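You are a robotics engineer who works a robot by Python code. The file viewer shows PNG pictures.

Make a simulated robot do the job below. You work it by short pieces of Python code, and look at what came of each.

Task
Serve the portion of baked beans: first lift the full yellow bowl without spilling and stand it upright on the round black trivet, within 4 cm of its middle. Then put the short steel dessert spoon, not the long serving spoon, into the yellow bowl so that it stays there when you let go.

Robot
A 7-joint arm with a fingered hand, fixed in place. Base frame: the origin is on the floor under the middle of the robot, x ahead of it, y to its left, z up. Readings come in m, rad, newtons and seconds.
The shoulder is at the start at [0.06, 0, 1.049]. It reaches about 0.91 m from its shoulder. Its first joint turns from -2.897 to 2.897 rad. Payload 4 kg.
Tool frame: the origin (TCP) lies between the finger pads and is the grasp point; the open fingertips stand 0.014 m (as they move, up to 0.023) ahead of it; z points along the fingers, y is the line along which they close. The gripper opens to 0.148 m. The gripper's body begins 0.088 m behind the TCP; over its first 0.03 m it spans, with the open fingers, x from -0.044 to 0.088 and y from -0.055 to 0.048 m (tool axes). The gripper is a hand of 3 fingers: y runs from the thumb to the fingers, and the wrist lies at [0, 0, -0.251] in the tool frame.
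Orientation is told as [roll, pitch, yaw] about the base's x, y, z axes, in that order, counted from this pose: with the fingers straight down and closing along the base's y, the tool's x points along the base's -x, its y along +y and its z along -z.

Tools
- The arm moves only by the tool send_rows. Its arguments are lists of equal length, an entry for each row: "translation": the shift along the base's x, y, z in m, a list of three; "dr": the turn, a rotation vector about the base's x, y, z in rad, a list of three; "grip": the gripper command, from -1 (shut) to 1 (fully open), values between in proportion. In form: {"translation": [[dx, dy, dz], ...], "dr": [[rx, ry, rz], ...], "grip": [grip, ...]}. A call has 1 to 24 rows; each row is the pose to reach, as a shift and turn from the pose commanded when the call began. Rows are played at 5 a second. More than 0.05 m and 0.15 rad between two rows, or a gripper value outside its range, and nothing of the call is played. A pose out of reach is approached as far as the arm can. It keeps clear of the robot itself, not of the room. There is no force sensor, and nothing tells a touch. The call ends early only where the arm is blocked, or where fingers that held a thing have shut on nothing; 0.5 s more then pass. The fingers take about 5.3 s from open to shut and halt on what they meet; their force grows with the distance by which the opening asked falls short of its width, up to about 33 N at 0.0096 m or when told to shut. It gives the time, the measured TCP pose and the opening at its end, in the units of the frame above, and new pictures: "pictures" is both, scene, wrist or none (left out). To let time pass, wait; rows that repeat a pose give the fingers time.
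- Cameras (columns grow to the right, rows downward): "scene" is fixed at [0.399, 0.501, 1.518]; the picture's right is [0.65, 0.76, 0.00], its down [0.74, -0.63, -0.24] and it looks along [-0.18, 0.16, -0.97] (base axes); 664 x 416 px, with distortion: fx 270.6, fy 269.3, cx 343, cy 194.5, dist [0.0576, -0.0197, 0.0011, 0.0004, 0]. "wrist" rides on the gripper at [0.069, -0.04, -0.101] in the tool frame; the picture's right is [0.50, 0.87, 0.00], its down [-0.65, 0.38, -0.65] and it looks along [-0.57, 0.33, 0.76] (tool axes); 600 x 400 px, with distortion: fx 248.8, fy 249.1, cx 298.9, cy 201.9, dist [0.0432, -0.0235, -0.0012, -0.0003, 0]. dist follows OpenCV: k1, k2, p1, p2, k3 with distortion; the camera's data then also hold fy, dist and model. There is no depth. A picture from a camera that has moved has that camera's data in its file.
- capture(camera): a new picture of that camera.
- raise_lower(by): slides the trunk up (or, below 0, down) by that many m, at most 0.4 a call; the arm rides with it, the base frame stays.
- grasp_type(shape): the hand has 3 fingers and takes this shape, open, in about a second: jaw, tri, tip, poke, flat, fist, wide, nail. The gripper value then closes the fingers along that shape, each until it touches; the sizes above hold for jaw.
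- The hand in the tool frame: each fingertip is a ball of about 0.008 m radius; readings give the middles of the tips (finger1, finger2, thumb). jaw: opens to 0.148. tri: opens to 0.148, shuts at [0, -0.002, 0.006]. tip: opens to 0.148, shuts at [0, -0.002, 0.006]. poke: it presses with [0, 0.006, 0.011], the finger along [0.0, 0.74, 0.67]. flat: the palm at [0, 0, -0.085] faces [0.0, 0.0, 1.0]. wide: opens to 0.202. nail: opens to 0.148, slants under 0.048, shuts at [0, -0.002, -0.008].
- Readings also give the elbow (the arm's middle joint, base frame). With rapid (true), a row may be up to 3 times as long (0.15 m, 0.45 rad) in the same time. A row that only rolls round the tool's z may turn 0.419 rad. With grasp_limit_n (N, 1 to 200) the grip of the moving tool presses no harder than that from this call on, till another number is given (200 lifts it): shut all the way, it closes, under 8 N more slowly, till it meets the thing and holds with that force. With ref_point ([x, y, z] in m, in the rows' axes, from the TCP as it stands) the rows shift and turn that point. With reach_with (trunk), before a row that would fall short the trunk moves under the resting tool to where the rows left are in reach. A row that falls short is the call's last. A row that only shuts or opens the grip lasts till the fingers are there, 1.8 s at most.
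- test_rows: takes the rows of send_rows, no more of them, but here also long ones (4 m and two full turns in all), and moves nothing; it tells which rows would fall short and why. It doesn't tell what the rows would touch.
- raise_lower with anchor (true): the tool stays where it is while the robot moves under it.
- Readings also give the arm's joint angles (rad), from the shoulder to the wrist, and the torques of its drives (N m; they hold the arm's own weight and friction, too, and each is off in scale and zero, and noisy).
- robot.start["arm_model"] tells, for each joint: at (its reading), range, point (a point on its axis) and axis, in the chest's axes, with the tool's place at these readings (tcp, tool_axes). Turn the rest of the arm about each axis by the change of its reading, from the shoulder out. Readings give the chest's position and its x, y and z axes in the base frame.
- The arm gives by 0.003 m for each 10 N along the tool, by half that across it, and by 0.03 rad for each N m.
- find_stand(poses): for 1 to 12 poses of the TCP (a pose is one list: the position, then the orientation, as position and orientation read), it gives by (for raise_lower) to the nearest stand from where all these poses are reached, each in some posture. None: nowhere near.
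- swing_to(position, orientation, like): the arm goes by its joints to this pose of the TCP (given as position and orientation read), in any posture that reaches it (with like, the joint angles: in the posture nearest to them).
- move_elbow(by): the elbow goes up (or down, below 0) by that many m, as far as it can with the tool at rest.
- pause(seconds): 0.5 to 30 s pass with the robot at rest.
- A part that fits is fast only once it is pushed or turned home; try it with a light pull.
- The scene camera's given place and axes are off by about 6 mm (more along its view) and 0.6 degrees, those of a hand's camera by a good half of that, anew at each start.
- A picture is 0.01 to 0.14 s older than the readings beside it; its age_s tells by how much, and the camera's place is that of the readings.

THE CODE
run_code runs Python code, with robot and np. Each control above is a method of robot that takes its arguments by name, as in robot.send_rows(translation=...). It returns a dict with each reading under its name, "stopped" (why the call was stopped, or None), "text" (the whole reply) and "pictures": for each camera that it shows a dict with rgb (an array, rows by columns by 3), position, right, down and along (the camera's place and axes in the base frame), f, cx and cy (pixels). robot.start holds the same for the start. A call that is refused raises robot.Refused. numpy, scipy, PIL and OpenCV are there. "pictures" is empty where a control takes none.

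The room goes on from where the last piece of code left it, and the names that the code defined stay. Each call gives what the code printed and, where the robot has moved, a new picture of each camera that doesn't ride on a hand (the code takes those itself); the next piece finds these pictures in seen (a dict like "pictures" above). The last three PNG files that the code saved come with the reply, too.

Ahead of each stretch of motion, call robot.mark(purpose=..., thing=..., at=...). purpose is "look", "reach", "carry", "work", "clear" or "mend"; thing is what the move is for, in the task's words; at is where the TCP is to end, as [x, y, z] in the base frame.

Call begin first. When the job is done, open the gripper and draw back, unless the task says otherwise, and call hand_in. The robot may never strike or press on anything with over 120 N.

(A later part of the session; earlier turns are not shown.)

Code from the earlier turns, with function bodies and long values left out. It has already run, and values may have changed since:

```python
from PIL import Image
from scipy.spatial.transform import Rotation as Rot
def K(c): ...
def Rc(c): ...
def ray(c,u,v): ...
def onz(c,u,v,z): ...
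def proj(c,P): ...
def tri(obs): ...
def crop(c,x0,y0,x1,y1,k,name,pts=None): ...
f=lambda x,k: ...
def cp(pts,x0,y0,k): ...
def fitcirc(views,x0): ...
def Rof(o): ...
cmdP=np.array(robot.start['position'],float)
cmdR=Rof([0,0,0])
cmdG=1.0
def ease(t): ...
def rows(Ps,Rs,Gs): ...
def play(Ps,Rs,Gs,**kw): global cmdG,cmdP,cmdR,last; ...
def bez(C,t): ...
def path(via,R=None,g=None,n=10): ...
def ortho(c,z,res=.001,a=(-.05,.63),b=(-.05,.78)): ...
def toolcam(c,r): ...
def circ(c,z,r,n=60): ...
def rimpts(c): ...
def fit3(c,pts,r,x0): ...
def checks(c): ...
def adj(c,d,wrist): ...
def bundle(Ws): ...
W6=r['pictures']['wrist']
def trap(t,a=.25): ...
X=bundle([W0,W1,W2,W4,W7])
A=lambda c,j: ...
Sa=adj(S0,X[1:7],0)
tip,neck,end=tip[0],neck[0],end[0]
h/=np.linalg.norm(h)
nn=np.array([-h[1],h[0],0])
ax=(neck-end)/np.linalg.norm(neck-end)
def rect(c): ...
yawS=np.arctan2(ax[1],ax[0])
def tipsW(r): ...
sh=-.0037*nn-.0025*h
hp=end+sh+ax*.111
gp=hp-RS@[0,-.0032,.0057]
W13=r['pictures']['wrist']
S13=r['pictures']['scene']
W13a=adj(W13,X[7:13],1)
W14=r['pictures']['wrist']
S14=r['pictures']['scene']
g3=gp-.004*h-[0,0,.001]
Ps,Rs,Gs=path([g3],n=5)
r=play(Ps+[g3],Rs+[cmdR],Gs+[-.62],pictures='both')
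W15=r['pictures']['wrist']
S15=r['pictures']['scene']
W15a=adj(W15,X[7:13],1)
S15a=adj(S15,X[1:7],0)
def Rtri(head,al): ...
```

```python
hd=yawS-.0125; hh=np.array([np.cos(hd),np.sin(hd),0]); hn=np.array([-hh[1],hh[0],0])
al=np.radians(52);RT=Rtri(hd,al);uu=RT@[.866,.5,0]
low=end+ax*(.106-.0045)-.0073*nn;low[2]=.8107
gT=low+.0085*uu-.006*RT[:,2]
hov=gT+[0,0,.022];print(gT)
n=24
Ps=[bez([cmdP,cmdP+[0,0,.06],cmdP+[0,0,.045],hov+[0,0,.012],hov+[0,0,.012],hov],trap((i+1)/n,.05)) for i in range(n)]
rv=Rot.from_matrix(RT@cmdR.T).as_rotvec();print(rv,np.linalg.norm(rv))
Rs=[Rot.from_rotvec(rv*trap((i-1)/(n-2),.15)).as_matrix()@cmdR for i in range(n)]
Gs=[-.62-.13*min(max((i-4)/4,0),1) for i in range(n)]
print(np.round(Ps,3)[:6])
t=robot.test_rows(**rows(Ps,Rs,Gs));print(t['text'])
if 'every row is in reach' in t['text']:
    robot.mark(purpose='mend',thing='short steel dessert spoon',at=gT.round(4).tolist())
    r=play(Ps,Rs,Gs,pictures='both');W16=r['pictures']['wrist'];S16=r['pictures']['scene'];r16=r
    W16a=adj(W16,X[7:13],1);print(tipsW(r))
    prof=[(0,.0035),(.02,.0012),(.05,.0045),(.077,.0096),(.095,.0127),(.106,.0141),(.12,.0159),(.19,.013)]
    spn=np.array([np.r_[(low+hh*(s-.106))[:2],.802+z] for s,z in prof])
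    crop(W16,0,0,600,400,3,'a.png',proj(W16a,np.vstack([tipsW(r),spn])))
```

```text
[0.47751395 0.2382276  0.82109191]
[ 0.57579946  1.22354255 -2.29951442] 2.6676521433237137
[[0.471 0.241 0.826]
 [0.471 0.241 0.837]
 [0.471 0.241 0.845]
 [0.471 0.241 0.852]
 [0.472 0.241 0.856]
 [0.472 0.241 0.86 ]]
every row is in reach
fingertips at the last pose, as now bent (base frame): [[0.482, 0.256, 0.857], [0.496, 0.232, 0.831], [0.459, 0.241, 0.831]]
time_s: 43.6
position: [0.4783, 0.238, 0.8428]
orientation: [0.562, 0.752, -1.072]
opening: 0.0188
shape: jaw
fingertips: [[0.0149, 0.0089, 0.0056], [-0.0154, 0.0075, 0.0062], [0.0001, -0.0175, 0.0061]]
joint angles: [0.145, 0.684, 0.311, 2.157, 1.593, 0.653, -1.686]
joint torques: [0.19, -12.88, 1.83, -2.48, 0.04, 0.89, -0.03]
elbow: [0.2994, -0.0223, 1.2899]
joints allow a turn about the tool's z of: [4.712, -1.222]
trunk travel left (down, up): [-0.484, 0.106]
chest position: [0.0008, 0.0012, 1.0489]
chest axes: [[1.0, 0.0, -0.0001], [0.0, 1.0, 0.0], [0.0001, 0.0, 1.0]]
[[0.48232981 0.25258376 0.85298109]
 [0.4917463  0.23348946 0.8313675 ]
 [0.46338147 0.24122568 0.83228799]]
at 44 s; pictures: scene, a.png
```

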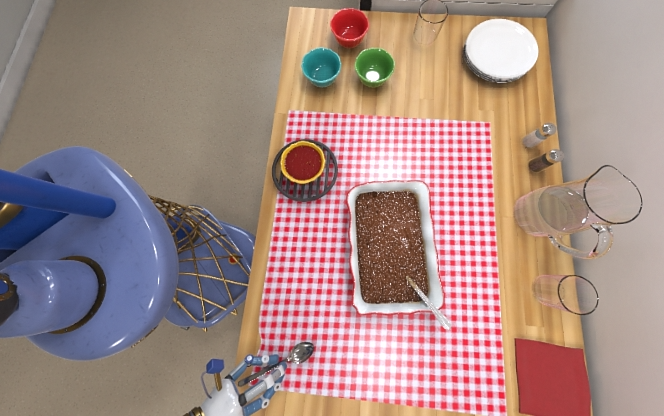

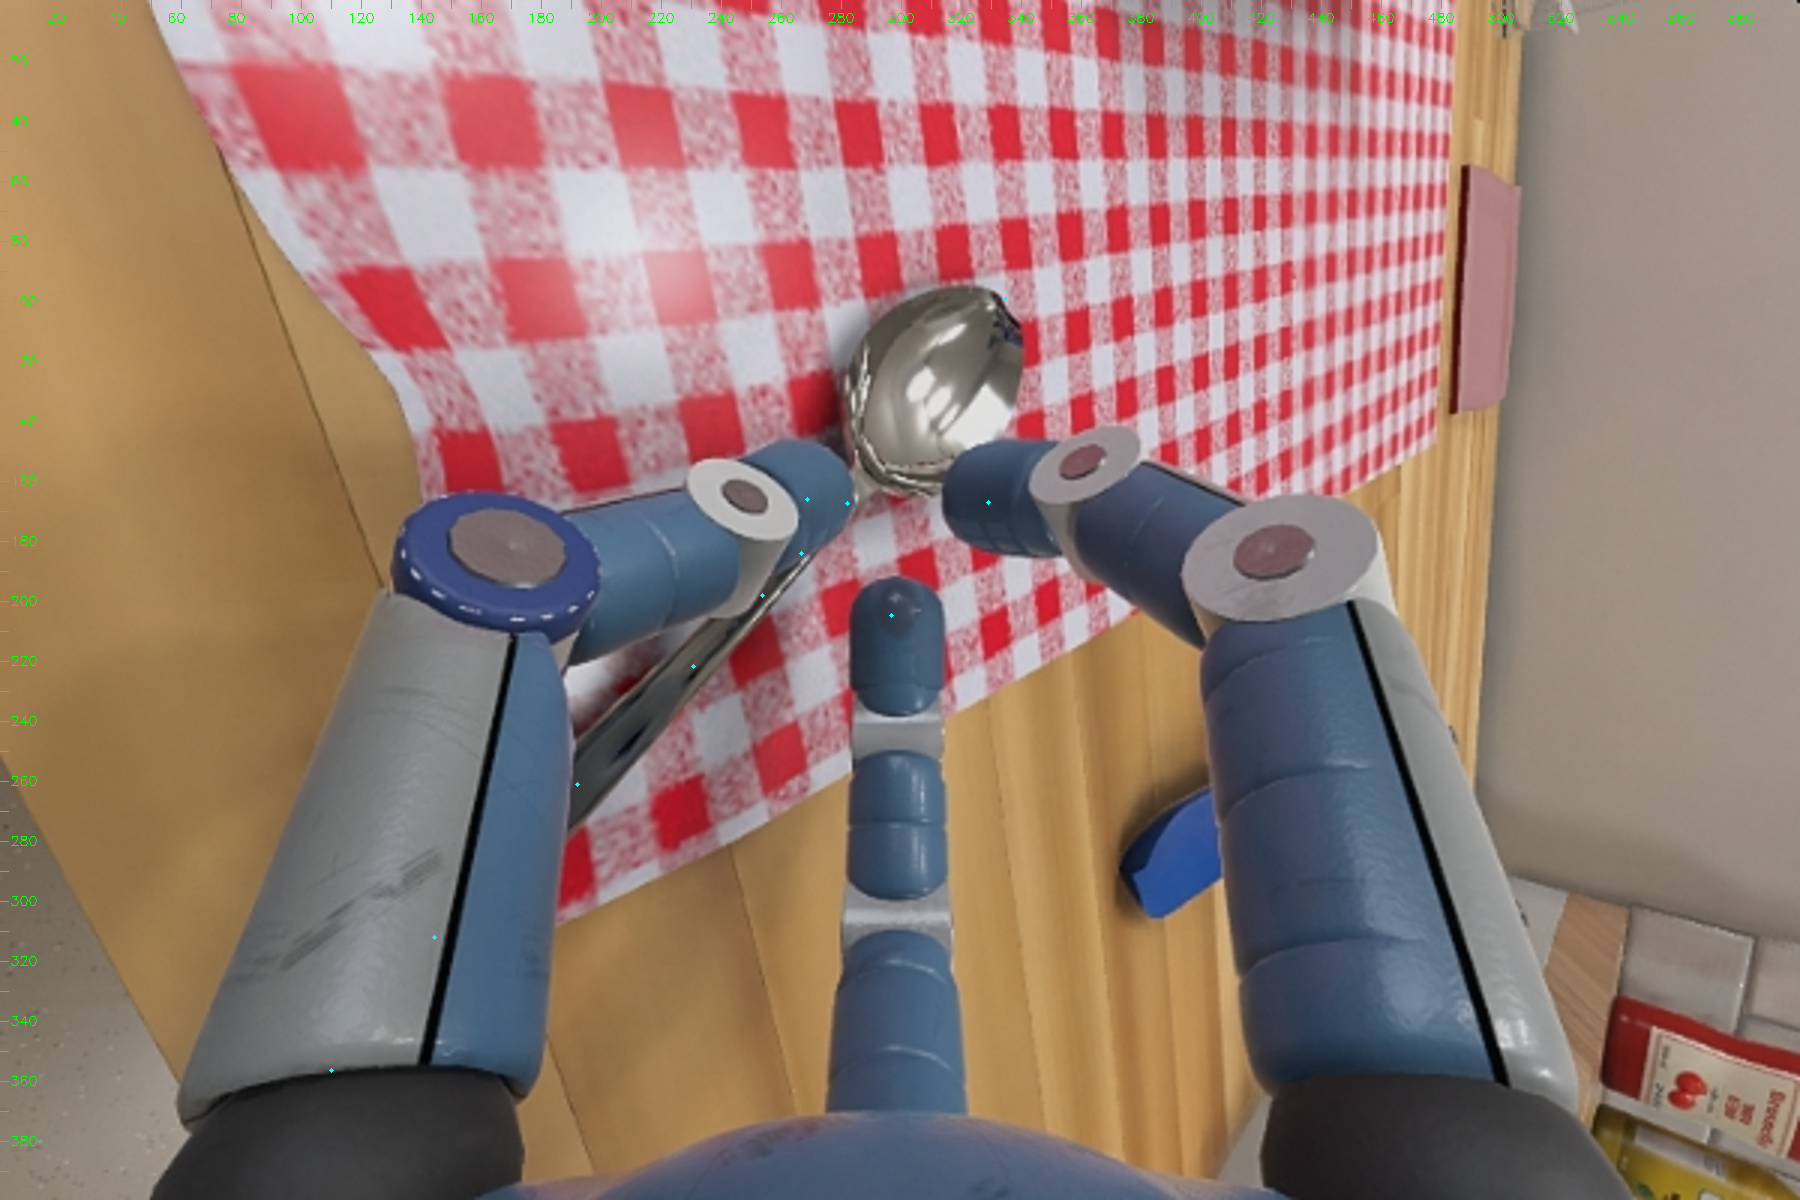

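```python
robot.mark(purpose='reach',thing='short steel dessert spoon',at=gT.round(4).tolist())
r=play(*path([gT],n=5),pictures='both');W17=r['pictures']['wrist'];S17=r['pictures']['scene'];r17=r
W17a=adj(W17,X[7:13],1);print(tipsW(r),(tipsW(r)-low)@hn)
crop(W17,150,80,450,380,4,'a.png',proj(W17a,np.vstack([tipsW(r),spn])));crop(S17,205,320,335,416,8,'b.png')
```

```text
time_s: 44.9
position: [0.4775, 0.2401, 0.8206]
orientation: [0.564, 0.752, -1.067]
opening: 0.0188
shape: jaw
fingertips: [[0.0149, 0.0089, 0.0056], [-0.0154, 0.0075, 0.0062], [0.0001, -0.0175, 0.0061]]
joint angles: [0.141, 0.75, 0.307, 2.143, 1.644, 0.646, -1.772]
joint torques: [0.34, -13.85, 2.18, -1.8, 0.06, 0.87, 0.02]
elbow: [0.313, -0.0232, 1.2718]
joints allow a turn about the tool's z of: [4.712, -1.222]
trunk travel left (down, up): [-0.484, 0.106]
chest position: [0.0008, 0.0013, 1.0489]
chest axes: [[1.0, 0.0, -0.0001], [0.0, 1.0, -0.0001], [0.0001, 0.0001, 1.0]]
[[0.48146375 0.25469113 0.83079645]
 [0.49097722 0.2356464  0.8091816 ]
 [0.46258331 0.24327886 0.81007113]] [ 0.00021448 -0.01368496  0.01571381]
at 45 s; pictures: scene, a.png, b.png
```

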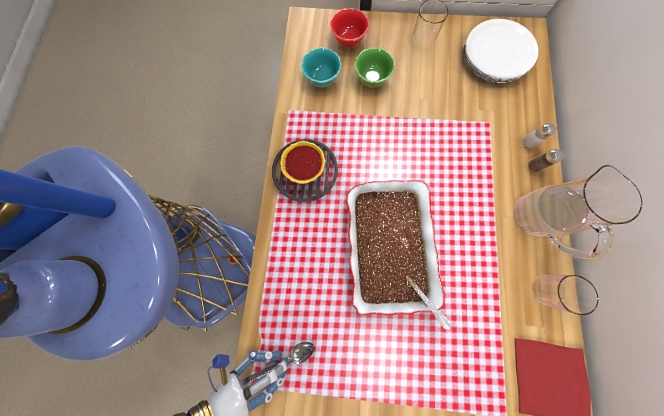

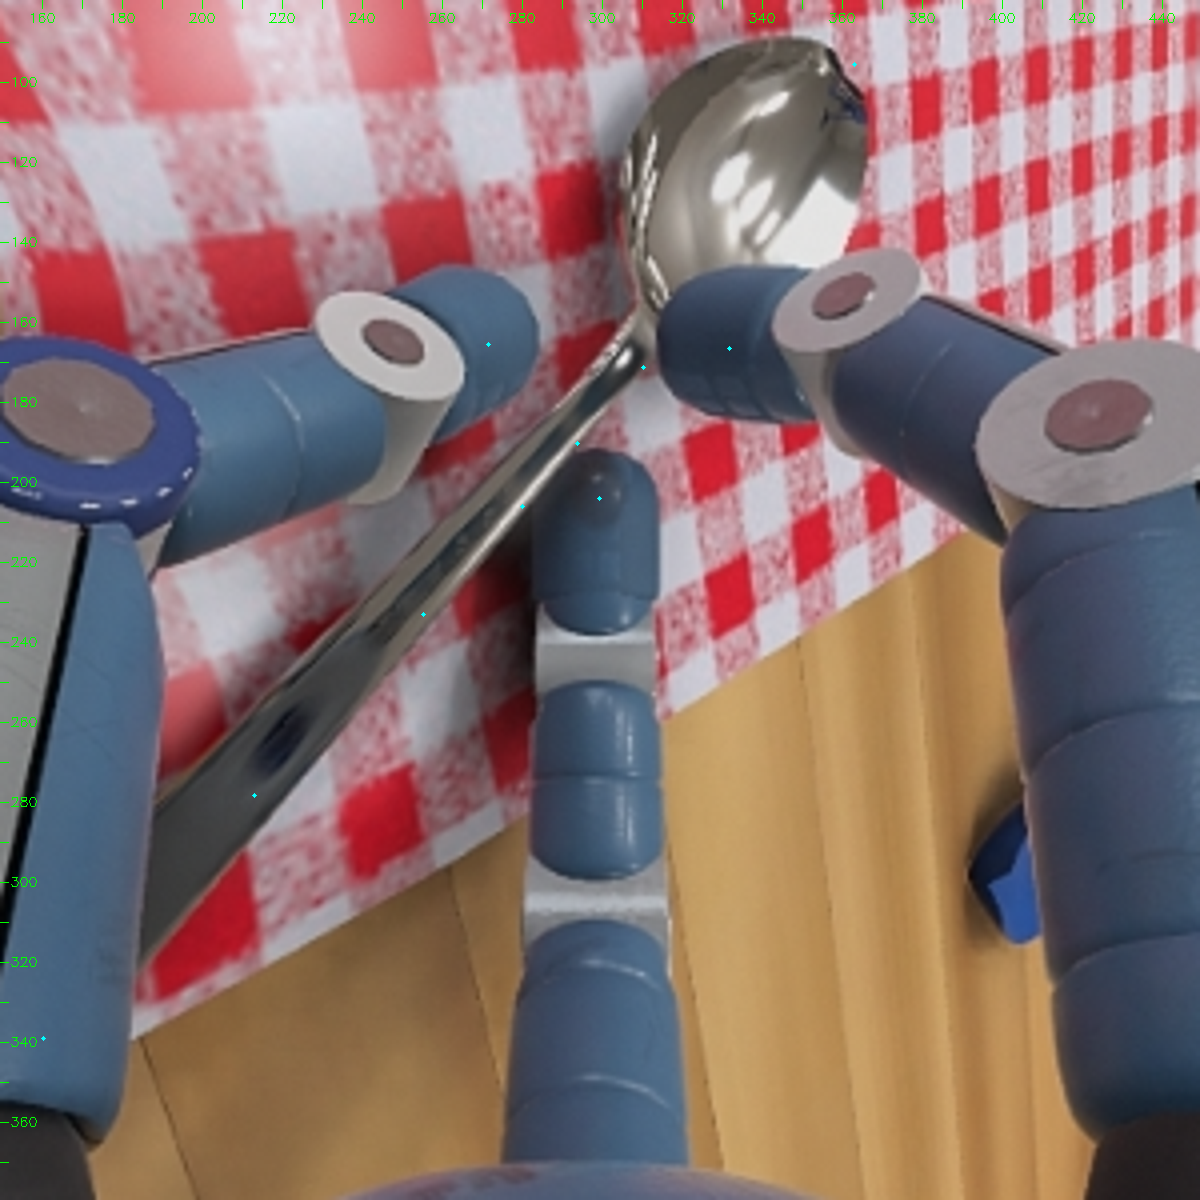

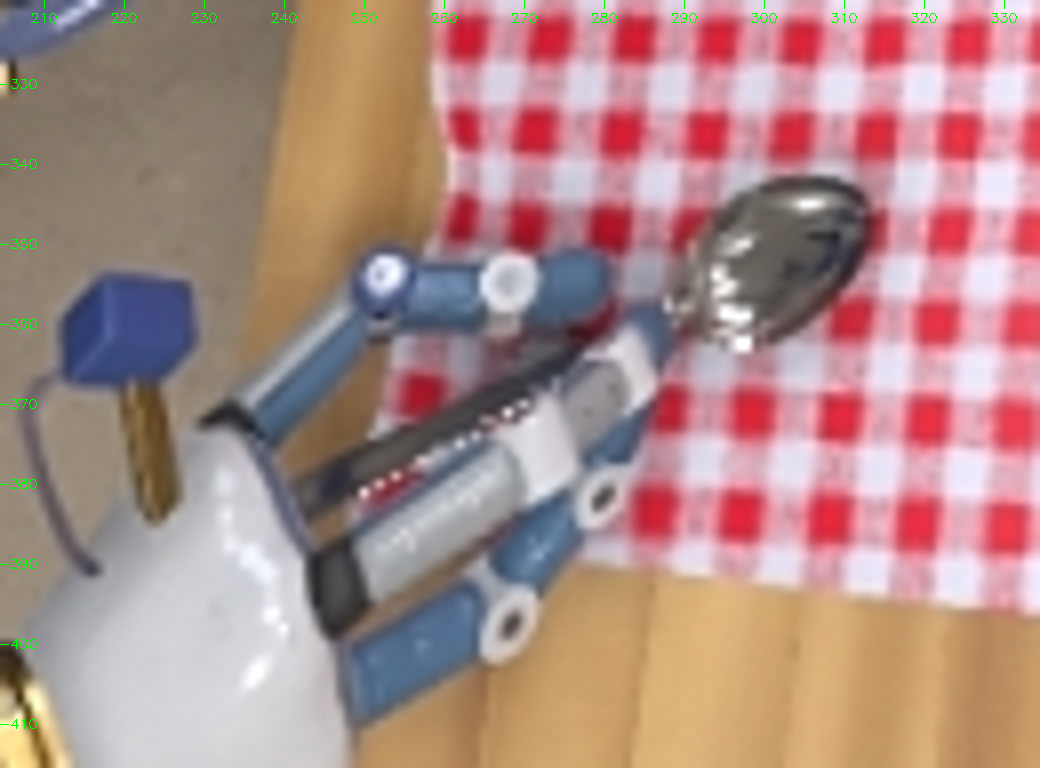

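```python
gT2=gT-[0,0,.001]
robot.mark(purpose='reach',thing='short steel dessert spoon',at=gT2.round(4).tolist())
r=play([gT2],[cmdR],[-1],grasp_limit_n=7,pictures='both');W18=r['pictures']['wrist'];S18=r['pictures']['scene'];r18=r
W18a=adj(W18,X[7:13],1);print(tipsW(r),(tipsW(r)-low)@hn)
crop(W18,150,80,450,380,4,'a.png',proj(W18a,np.vstack([tipsW(r),spn])));crop(S18,205,320,335,416,8,'b.png')
```

```text
time_s: 45.6
position: [0.4779, 0.2384, 0.8193]
orientation: [0.563, 0.752, -1.07]
opening: 0.0052
shape: jaw
fingertips: [[0.0109, 0.0063, 0.0065], [-0.0096, 0.0062, 0.0058], [0.0, -0.009, 0.0054]]
joint angles: [0.143, 0.752, 0.307, 2.145, 1.648, 0.648, -1.778]
joint torques: [0.2, -13.43, 2.26, -2.18, 0.1, 0.87, -0.06]
elbow: [0.3141, -0.0252, 1.2732]
joints allow a turn about the tool's z of: [4.712, -1.222]
trunk travel left (down, up): [-0.484, 0.106]
chest position: [0.0008, 0.0013, 1.0489]
chest axes: [[1.0, 0.0, -0.0001], [0.0, 1.0, -0.0001], [0.0001, 0.0001, 1.0]]
[[0.48109457 0.25088548 0.82518706]
 [0.48805755 0.23720963 0.81157684]
 [0.47067876 0.24174429 0.8124568 ]] [-0.00036231 -0.01047079  0.00748943]
at 46 s; pictures: scene, a.png, b.png
```

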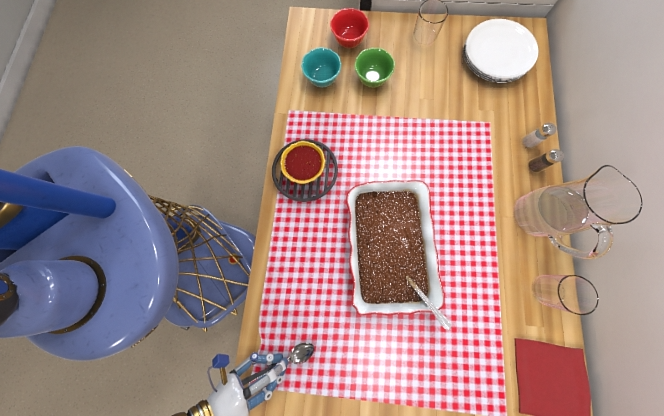

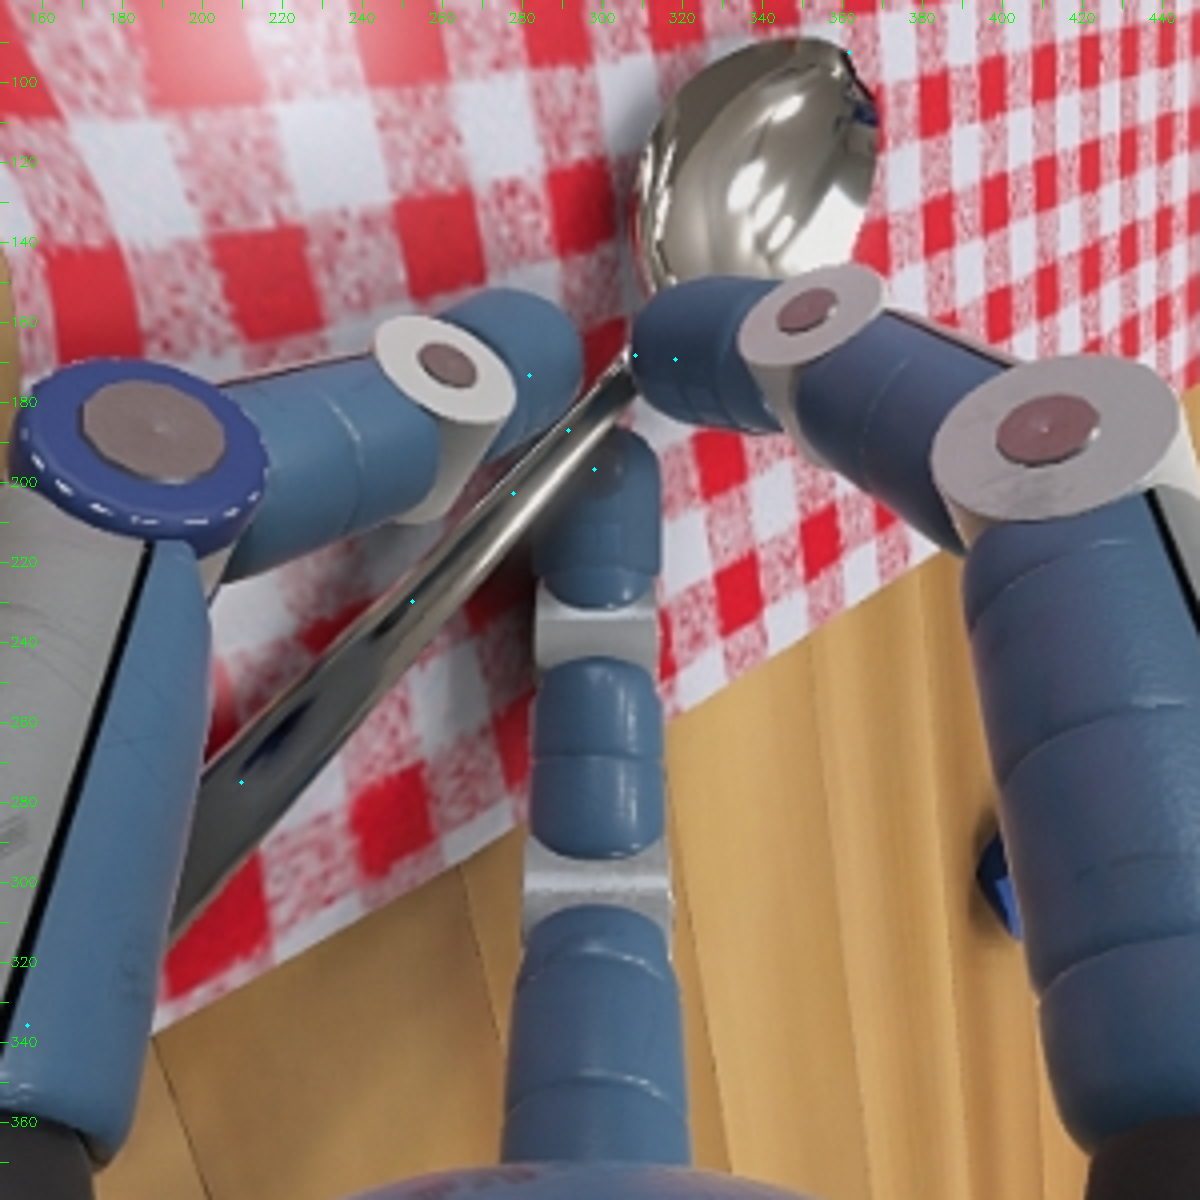

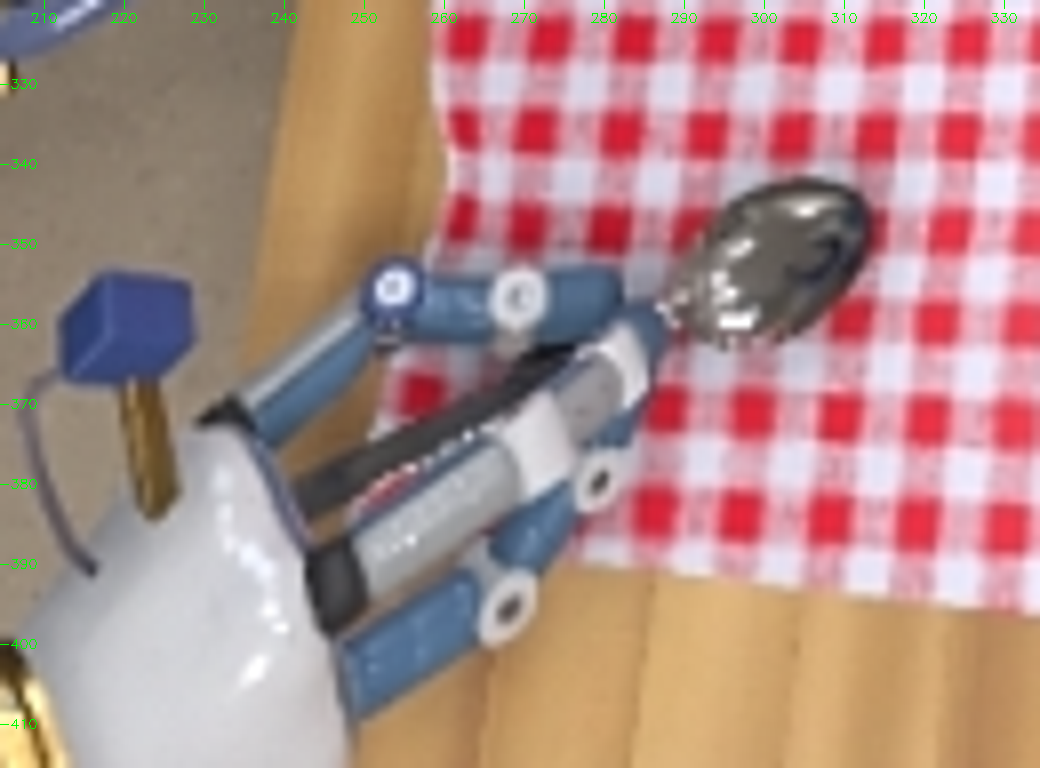

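```python
robot.mark(purpose='carry',thing='short steel dessert spoon',at=(cmdP+[0,0,.045]).round(4).tolist())
r=play(*path([cmdP,cmdP+[0,0,.045]],n=8),pictures='both');W19=r['pictures']['wrist'];S19=r['pictures']['scene'];r19=r
W19a=adj(W19,X[7:13],1);S19a=adj(S19,X[1:7],0);print(tipsW(r))
crop(W19,100,50,500,400,3,'a.png');crop(S19,205,320,335,416,8,'b.png')
```

```text
time_s: 47.8
position: [0.478, 0.2383, 0.8642]
orientation: [0.564, 0.75, -1.069]
opening: 0.0023
shape: jaw
fingertips: [[0.0074, 0.004, 0.0037], [-0.0084, 0.0031, 0.0052], [0.0001, -0.0058, 0.0043]]
joint angles: [0.145, 0.621, 0.312, 2.166, 1.545, 0.661, -1.606]
joint torques: [-0.27, -12.58, 2.26, -3.07, 0.07, 0.8, -0.06]
elbow: [0.2811, -0.022, 1.3023]
joints allow a turn about the tool's z of: [4.538, -1.396]
trunk travel left (down, up): [-0.484, 0.106]
chest position: [0.0009, 0.0013, 1.0489]
chest axes: [[1.0, 0.0, -0.0002], [0.0, 1.0, -0.0001], [0.0002, 0.0001, 1.0]]
[[0.47976929 0.24621524 0.86852073]
 [0.48479277 0.23714469 0.85647126]
 [0.4734746  0.24113668 0.85934057]]
at 48 s; pictures: scene, a.png, b.png
```

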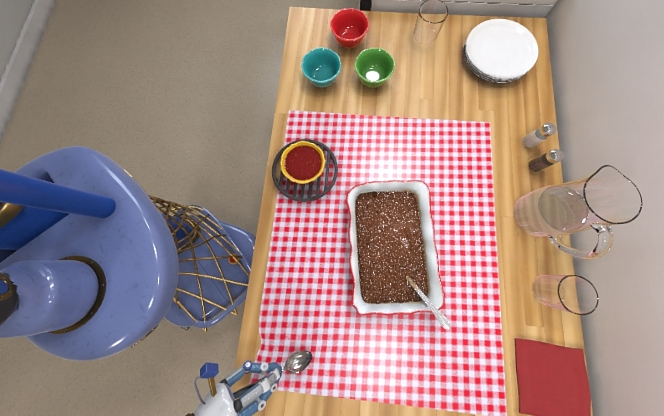

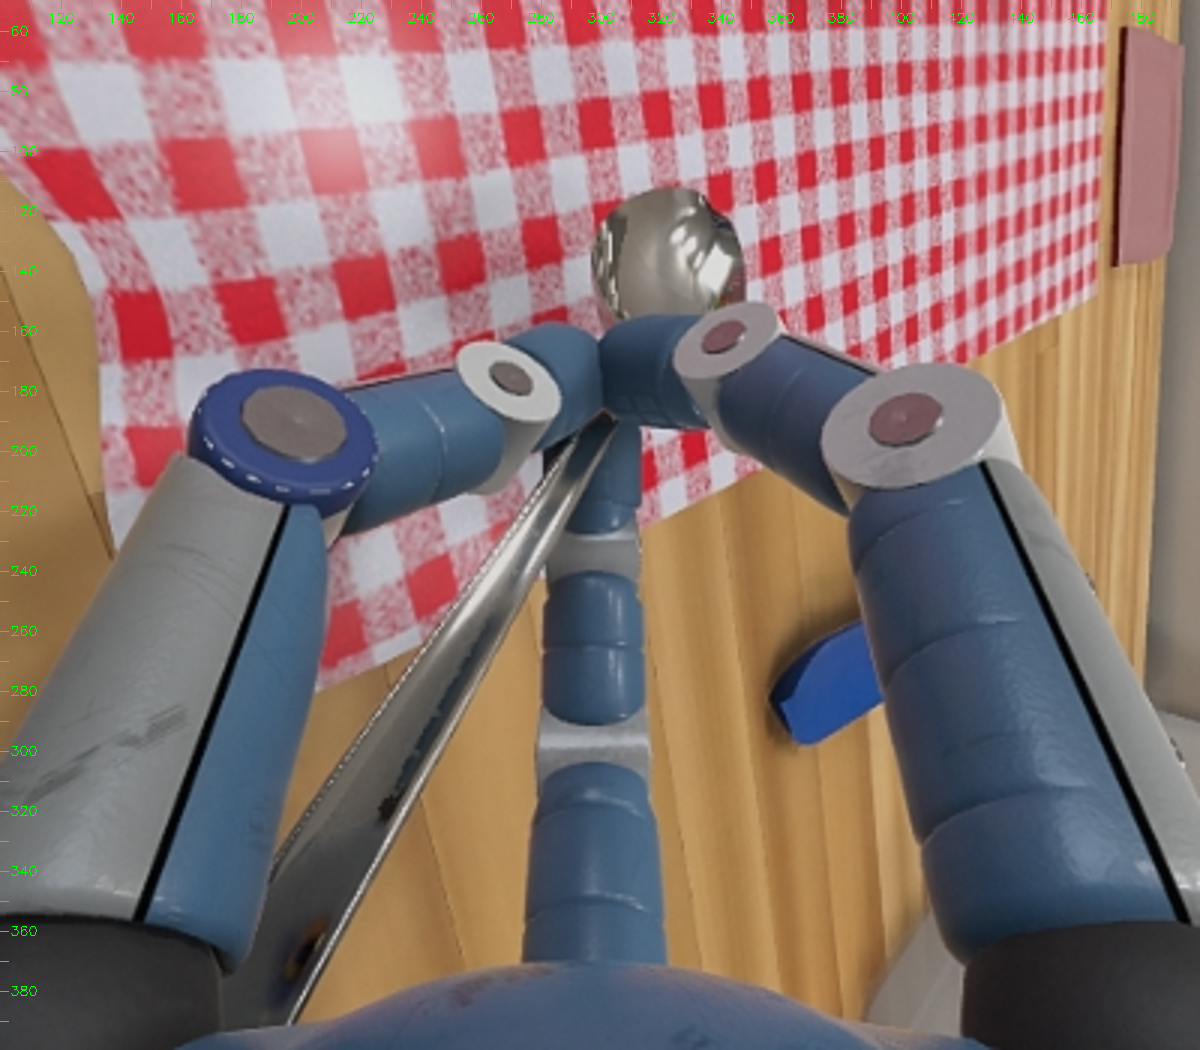

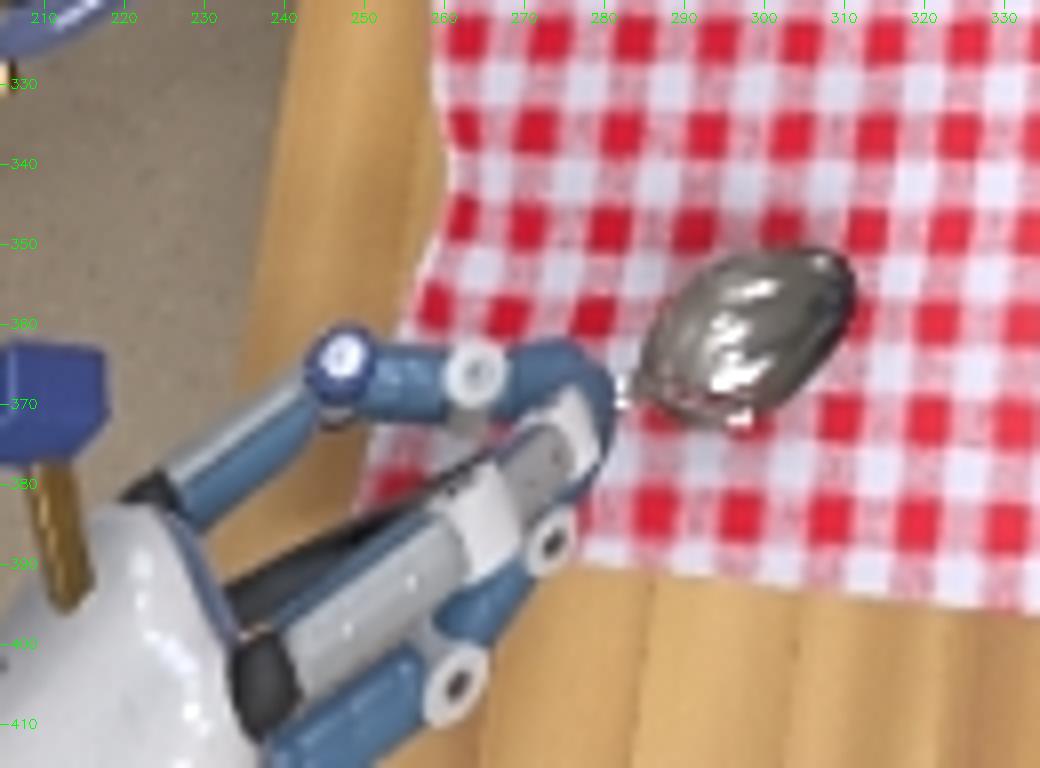

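```python
crop(W19,285,100,365,200,10,'a.png')
tp=tri([(S19a,*cp([(848,270)],205,320,8)[0]),(W19a,*cp([(713,203)],100,50,3)[0])]);print(tp)
hc=tri([(S19a,*cp([(748,337)],205,320,8)[0]),(W19a,*cp([(672,258)],100,50,3)[0])]);print(hc)
def plane(c,p,q):
    n=np.cross(ray(c,*p),ray(c,*q));return n/np.linalg.norm(n)
nS=plane(S19a,*cp([(235,603),(622,392)],205,320,8))
Rn=Rof(r19['orientation']);pn=np.array(r19['position'])
pts=[tp[0],hc[0]]
for p in cp([(603,425),(515,570),(400,750),(275,965)],100,50,3):
    d=ray(W19a,*p);pts.append(W19a['position']+d*((S19a['position']-W19a['position'])@nS)/(d@nS))
for P in pts: print(P.round(4),'tool',(Rn.T@(P-pn)).round(4),'h,n,z',np.round([(P-pn)@hh,(P-pn)@hn,(P-pn)[2]],4))
W6a=adj(W6,X[7:13],1)
def rimS_(c):
    d=dict(c);im=np.zeros_like(c['rgb']);im[138:187,279:329]=c['rgb'][138:187,279:329];d['rgb']=im;return rimpts(d)
rs=cp([(412,84),(470,102),(502,165),(480,225),(412,255),(345,228),(321,172),(350,108)],200,120,4)
ls=cp([(413,104),(462,119),(486,170),(466,220),(412,241),(360,222),(339,175),(362,122)],200,120,4)
print('rim',fitcirc([(Sa,rs),(W6a,rimpts(W6)[0])],[.146,.575,.875,.055]))
print('level',fitcirc([(Sa,ls),(W6a,rimpts(W6)[1])],[.146,.575,.865,.05]))
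```

```text
(array([0.50503973, 0.3104707 , 0.83807113]), [array([ 0. , -0.1]), array([0.1, 0.3])])
(array([0.49617132, 0.28381457, 0.84659188]), [array([-0. , -1.7]), array([2.2, 4.3])])
[0.505  0.3105 0.8381] tool [0.019  0.0208 0.0763] h,n,z [ 0.0766 -0.0085 -0.0261]
[0.4962 0.2838 0.8466] tool [0.0108 0.0137 0.0491] h,n,z [ 0.0486 -0.0064 -0.0176]
[0.4806 0.2386 0.8629] tool [-0.0016  0.0019  0.0016] h,n,z [ 0.0009 -0.0024 -0.0013]
[0.4716 0.2093 0.8686] tool [-0.0133 -0.0067 -0.0261] h,n,z [-0.0297 -0.0009  0.0044]
[0.4634 0.1819 0.8726] tool [-0.0253 -0.015  -0.051 ] h,n,z [-0.0583  0.0003  0.0084]
[0.4561 0.159  0.8785] tool [-0.0333 -0.0214 -0.0735] h,n,z [-0.0822  0.0018  0.0143]
rim (array([0.14912407, 0.5753981 , 0.87382868, 0.05609837]), np.float64(0.0007856563270742515))
level (array([0.1484747 , 0.57568204, 0.87119172, 0.04808048]), np.float64(0.0008034175352679665))
at 48 s; pictures: a.png
```

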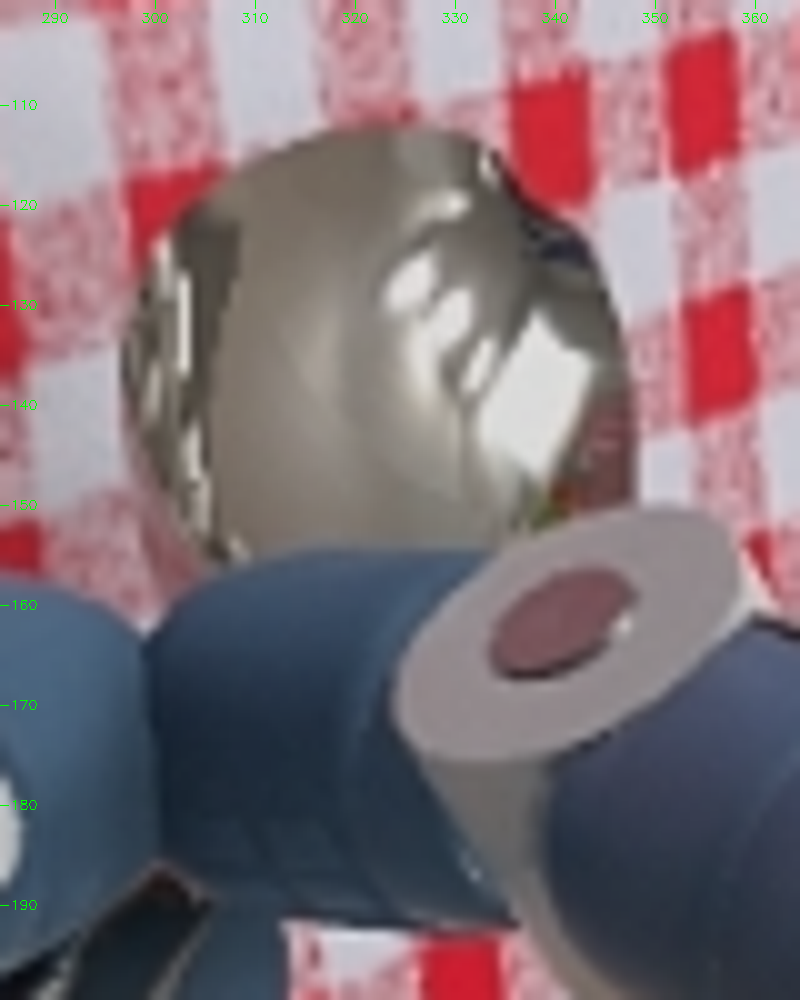

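```python
tipT=np.array([.019,.0208,.0763]);B=np.array([.1485,.5755,0])
RB=Rtri(np.radians(123),np.radians(24));off=RB@tipT
hb=off*[1,1,0];hb/=np.linalg.norm(hb);print(off,hb)
pre=B-.006*hb+[0,0,.889]-off; fin=B+.023*hb+[0,0,.830]-off
print(pre,fin)
n=22
Ps=[bez([cmdP,cmdP+[-.02,.02,.11],pre+[.04,-.06,.06],pre],trap((i+1)/n,.3)) for i in range(n)]
rv=Rot.from_matrix(RB@cmdR.T).as_rotvec()
Rs=[Rot.from_rotvec(rv*ease((i+1)/n)).as_matrix()@cmdR for i in range(n)]
print(np.round([p+R@tipT for p,R in zip(Ps,Rs)],3))
t=robot.test_rows(**rows(Ps+[fin],Rs+[RB],[-1]*(n+1)));print(t['text'])
if 'every row is in reach' in t['text']:
    robot.mark(purpose='carry',thing='short steel dessert spoon',at=fin.round(4).tolist())
    r=play(Ps,Rs,[-1]*n,pictures='both');W20=r['pictures']['wrist'];S20=r['pictures']['scene'];r20=r
    W20a=adj(W20,X[7:13],1)
    crop(W20,100,0,500,400,3,'a.png',proj(W20a,np.vstack([circ(B,.875,.056),np.array(r['position'])+Rof(r['orientation'])@tipT])));crop(S20,230,120,350,250,7,'b.png')
```

```text
[-0.02312397  0.05123893 -0.05878082] [-0.41134746  0.91147862 -0.        ]
[0.17409205 0.5187922  0.94778082] [0.16216298 0.54522508 0.88878082]
[[0.504 0.311 0.841]
 [0.502 0.312 0.845]
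 [0.498 0.315 0.852]
 [0.491 0.319 0.861]
 [0.48  0.326 0.872]
 [0.465 0.337 0.884]
 [0.444 0.352 0.897]
 [0.419 0.37  0.908]
 [0.392 0.39  0.916]
 [0.363 0.411 0.923]
 [0.333 0.432 0.927]
 [0.303 0.454 0.929]
 [0.273 0.476 0.929]
 [0.245 0.497 0.927]
 [0.219 0.517 0.923]
 [0.196 0.535 0.918]
 [0.179 0.548 0.911]
 [0.167 0.557 0.904]
 [0.159 0.564 0.898]
 [0.154 0.567 0.893]
 [0.152 0.569 0.89 ]
 [0.151 0.57  0.889]]
every row is in reach
fingertips at the last pose, as now bent (base frame): [[0.158, 0.553, 0.888], [0.17, 0.546, 0.882], [0.159, 0.542, 0.883]]
time_s: 52.6
position: [0.1748, 0.519, 0.9473]
orientation: [0.223, 0.359, -0.431]
opening: 0.003
shape: jaw
fingertips: [[0.008, 0.0043, 0.0041], [-0.0073, 0.0036, 0.0047], [0.0001, -0.0058, 0.0043]]
joint angles: [-0.909, 0.476, 0.375, 1.74, 0.251, 0.705, -0.047]
joint torques: [0.44, -13.69, 1.42, -5.07, 0.2, -0.09, 0.01]
elbow: [0.1638, 0.1528, 1.3294]
joints allow a turn about the tool's z of: [3.491, -4.014]
trunk travel left (down, up): [-0.484, 0.106]
chest position: [0.0007, 0.0015, 1.0489]
chest axes: [[1.0, 0.0, 0.0], [0.0, 1.0, -0.0003], [0.0, 0.0003, 1.0]]
at 53 s; pictures: scene, a.png, b.png
```

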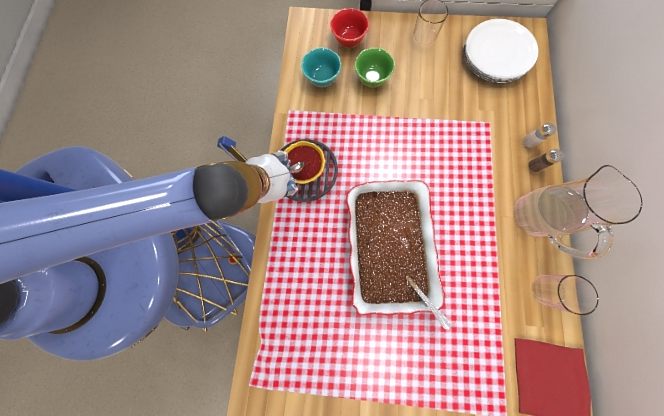

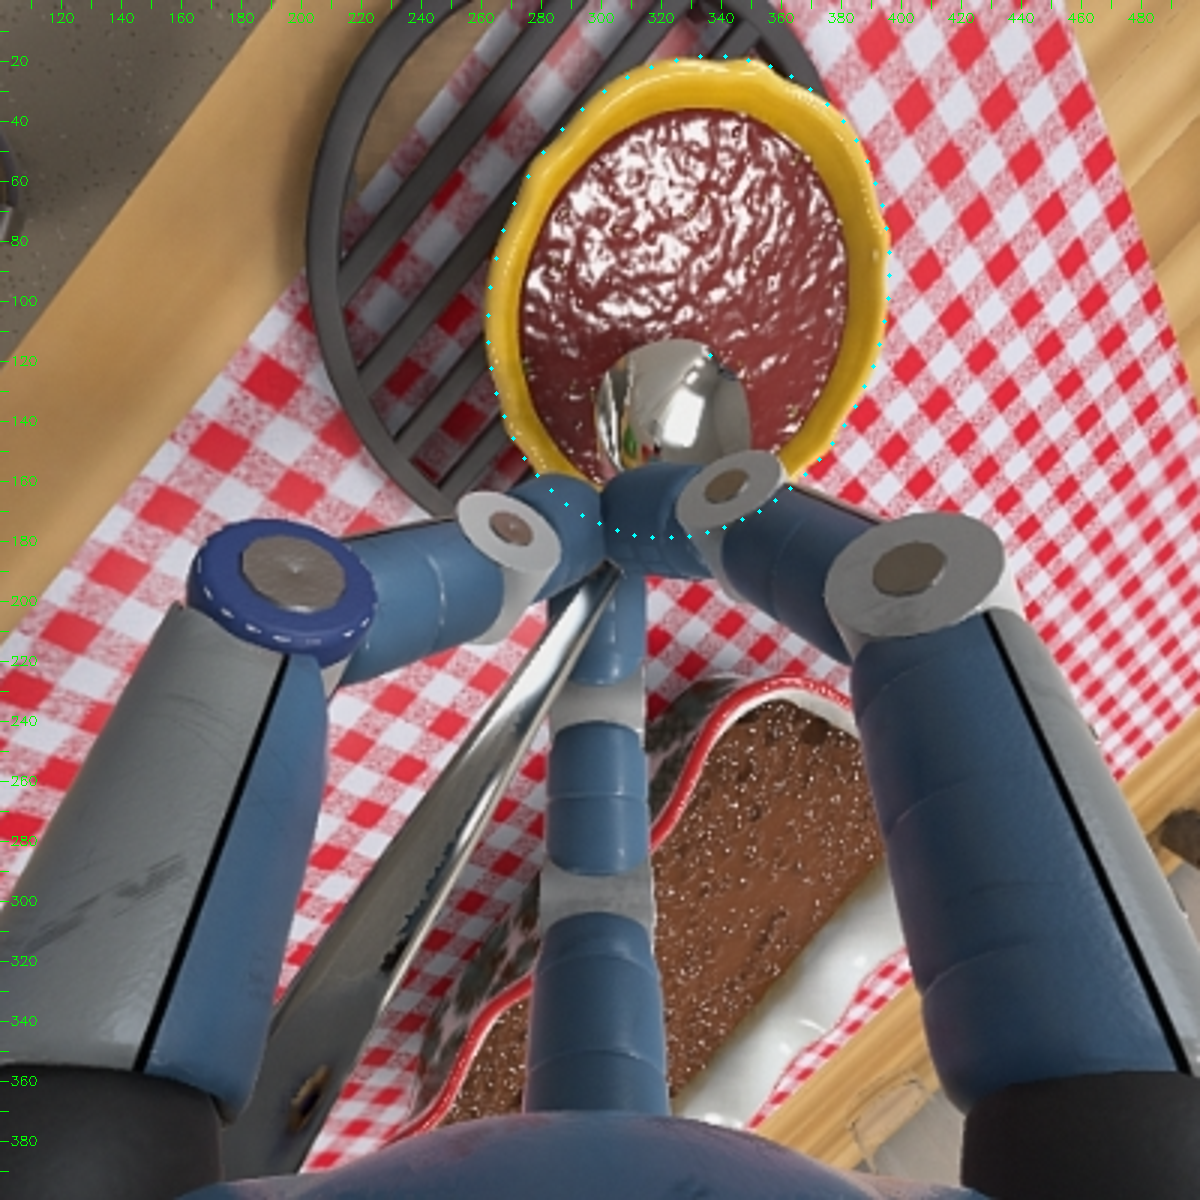

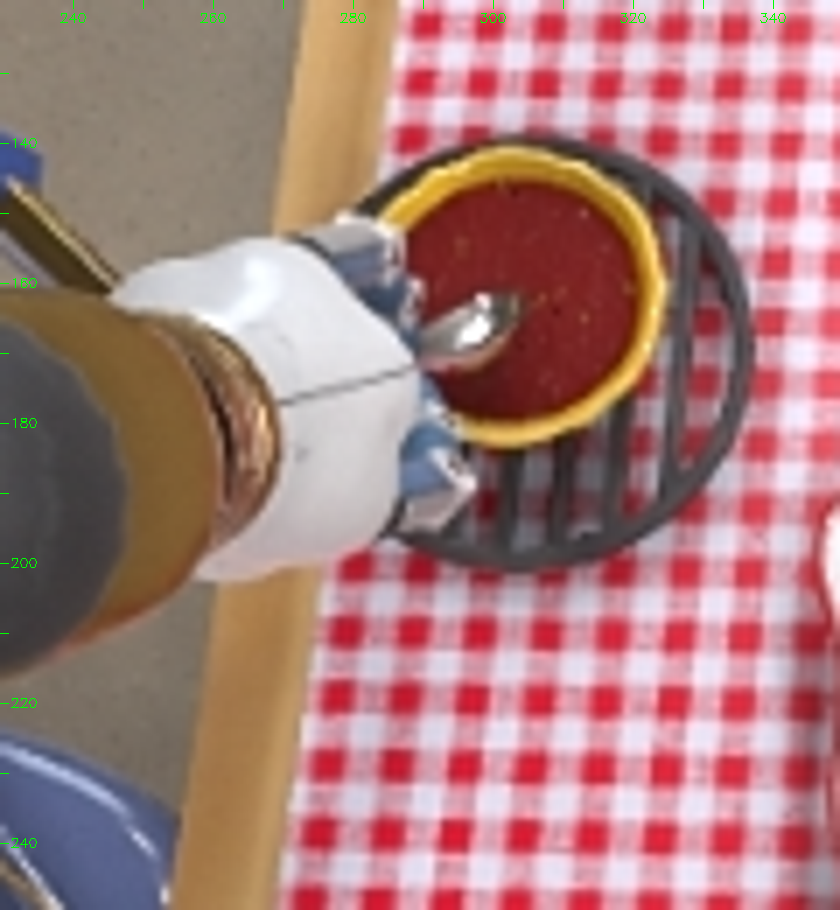

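```python
robot.mark(purpose='carry',thing='short steel dessert spoon',at=fin.round(4).tolist())
r=play(*path([fin],n=12),pictures='both');W21=r['pictures']['wrist'];S21=r['pictures']['scene'];r21=r
W21a=adj(W21,X[7:13],1)
crop(W21,100,0,500,400,3,'a.png',proj(W21a,np.vstack([circ(B,.875,.056),np.array(r['position'])+Rof(r['orientation'])@tipT])));crop(S21,230,120,350,250,7,'b.png')
```

```text
time_s: 55.5
position: [0.1629, 0.5453, 0.8892]
orientation: [0.225, 0.362, -0.432]
opening: 0.0029
shape: jaw
fingertips: [[0.0078, 0.0039, 0.0052], [-0.0073, 0.0036, 0.0047], [0.0001, -0.0058, 0.0043]]
joint angles: [-0.972, 0.623, 0.36, 1.707, 0.222, 0.583, -0.03]
joint torques: [0.52, -14.76, 1.65, -4.13, 0.0, -0.07, -0.01]
elbow: [0.1738, 0.1919, 1.3022]
joints allow a turn about the tool's z of: [3.491, -3.84]
trunk travel left (down, up): [-0.484, 0.106]
chest position: [0.0006, 0.0013, 1.0489]
chest axes: [[1.0, 0.0, 0.0001], [0.0, 1.0, -0.0001], [-0.0001, 0.0001, 1.0]]
at 56 s; pictures: scene, a.png, b.png
```

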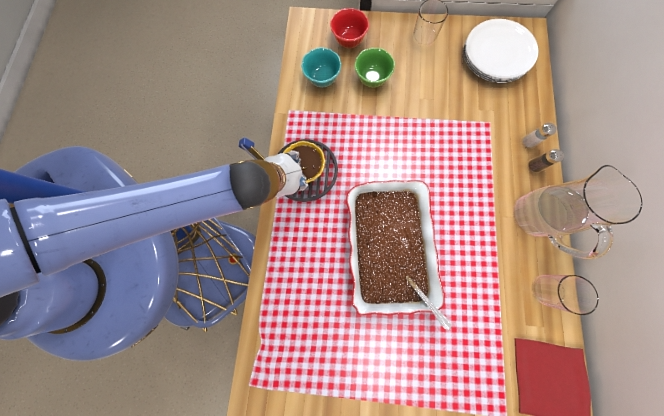

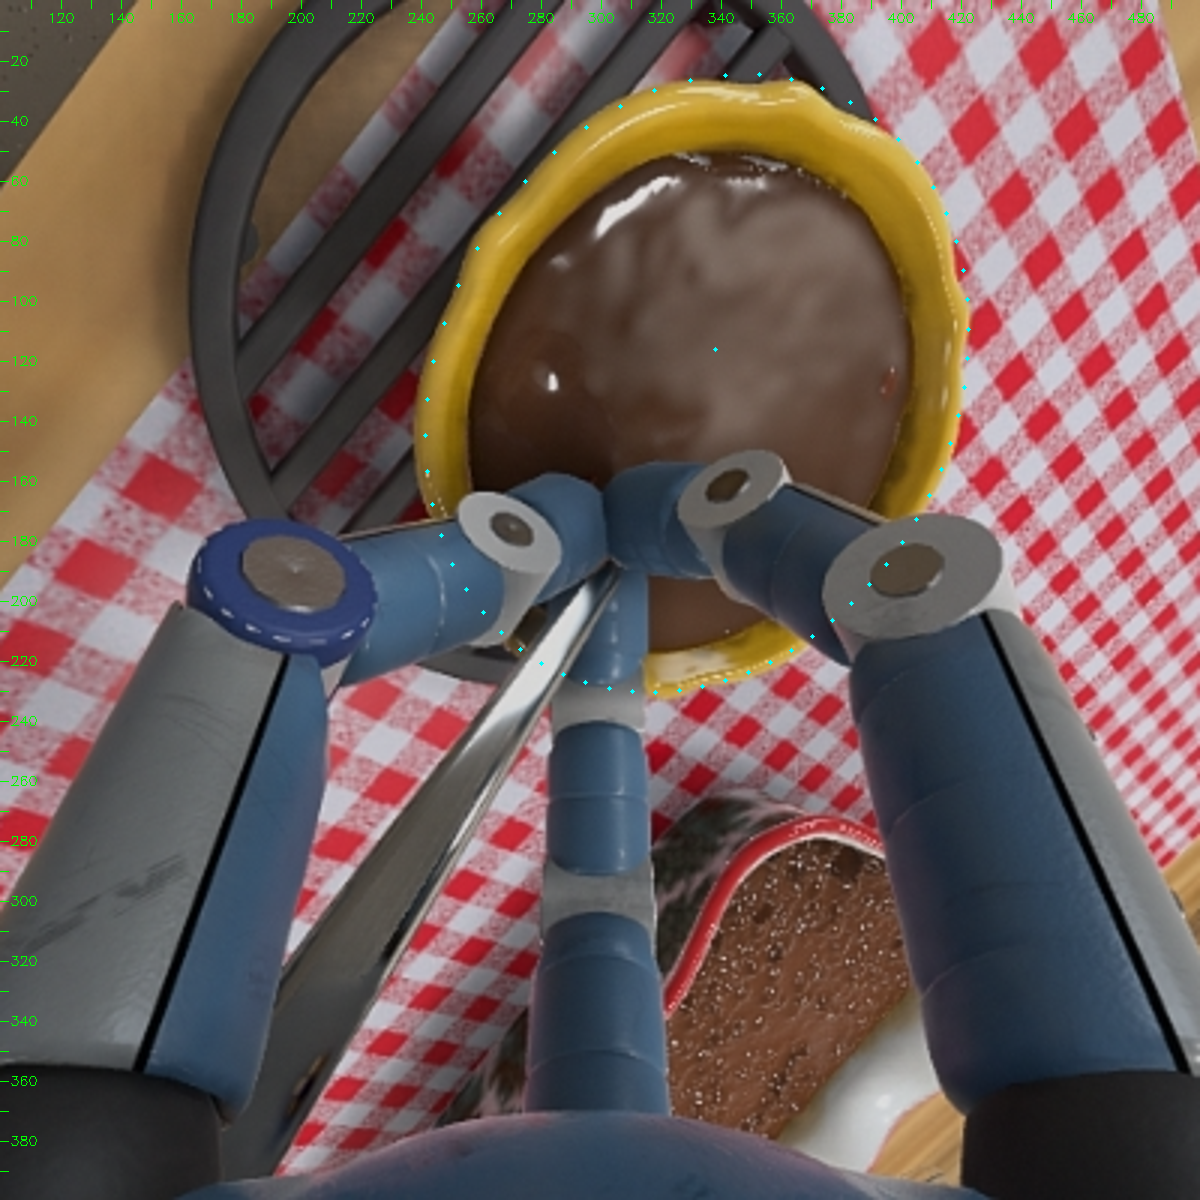

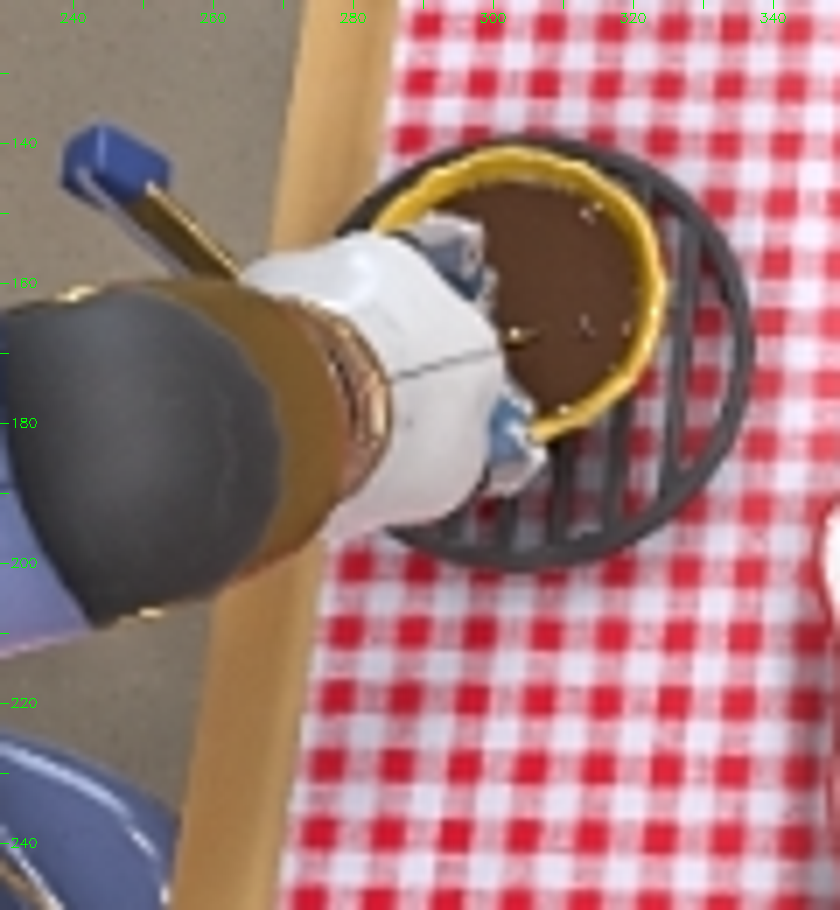

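```python
rel=fin+[0,0,.002]
robot.mark(purpose='clear',thing='short steel dessert spoon',at=rel.round(4).tolist())
r=play([fin,fin,fin+[0,0,.001],rel],[cmdR]*4,[-.83,-.79,-.74,-.69],pictures='both');W22=r['pictures']['wrist'];S22=r['pictures']['scene'];r22=r
W22a=adj(W22,X[7:13],1)
crop(W22,0,0,500,400,3,'a.png',proj(W22a,circ(B,.875,.056)));crop(S22,230,120,350,250,7,'b.png')
```

```text
time_s: 57.6
position: [0.1631, 0.5456, 0.8896]
orientation: [0.224, 0.363, -0.432]
opening: 0.0231
shape: jaw
fingertips: [[0.0172, 0.0094, 0.0058], [-0.0165, 0.0097, 0.0066], [-0.0003, -0.0177, 0.0061]]
joint angles: [-0.977, 0.621, 0.356, 1.7, 0.22, 0.588, -0.023]
joint torques: [0.33, -14.2, 2.05, -4.77, 0.07, 0.08, -0.05]
elbow: [0.1733, 0.1933, 1.3013]
joints allow a turn about the tool's z of: [3.491, -3.84]
trunk travel left (down, up): [-0.484, 0.106]
chest position: [0.0007, 0.0015, 1.0489]
chest axes: [[1.0, 0.0, 0.0], [0.0, 1.0, -0.0003], [0.0, 0.0003, 1.0]]
at 58 s; pictures: scene, a.png, b.png
```

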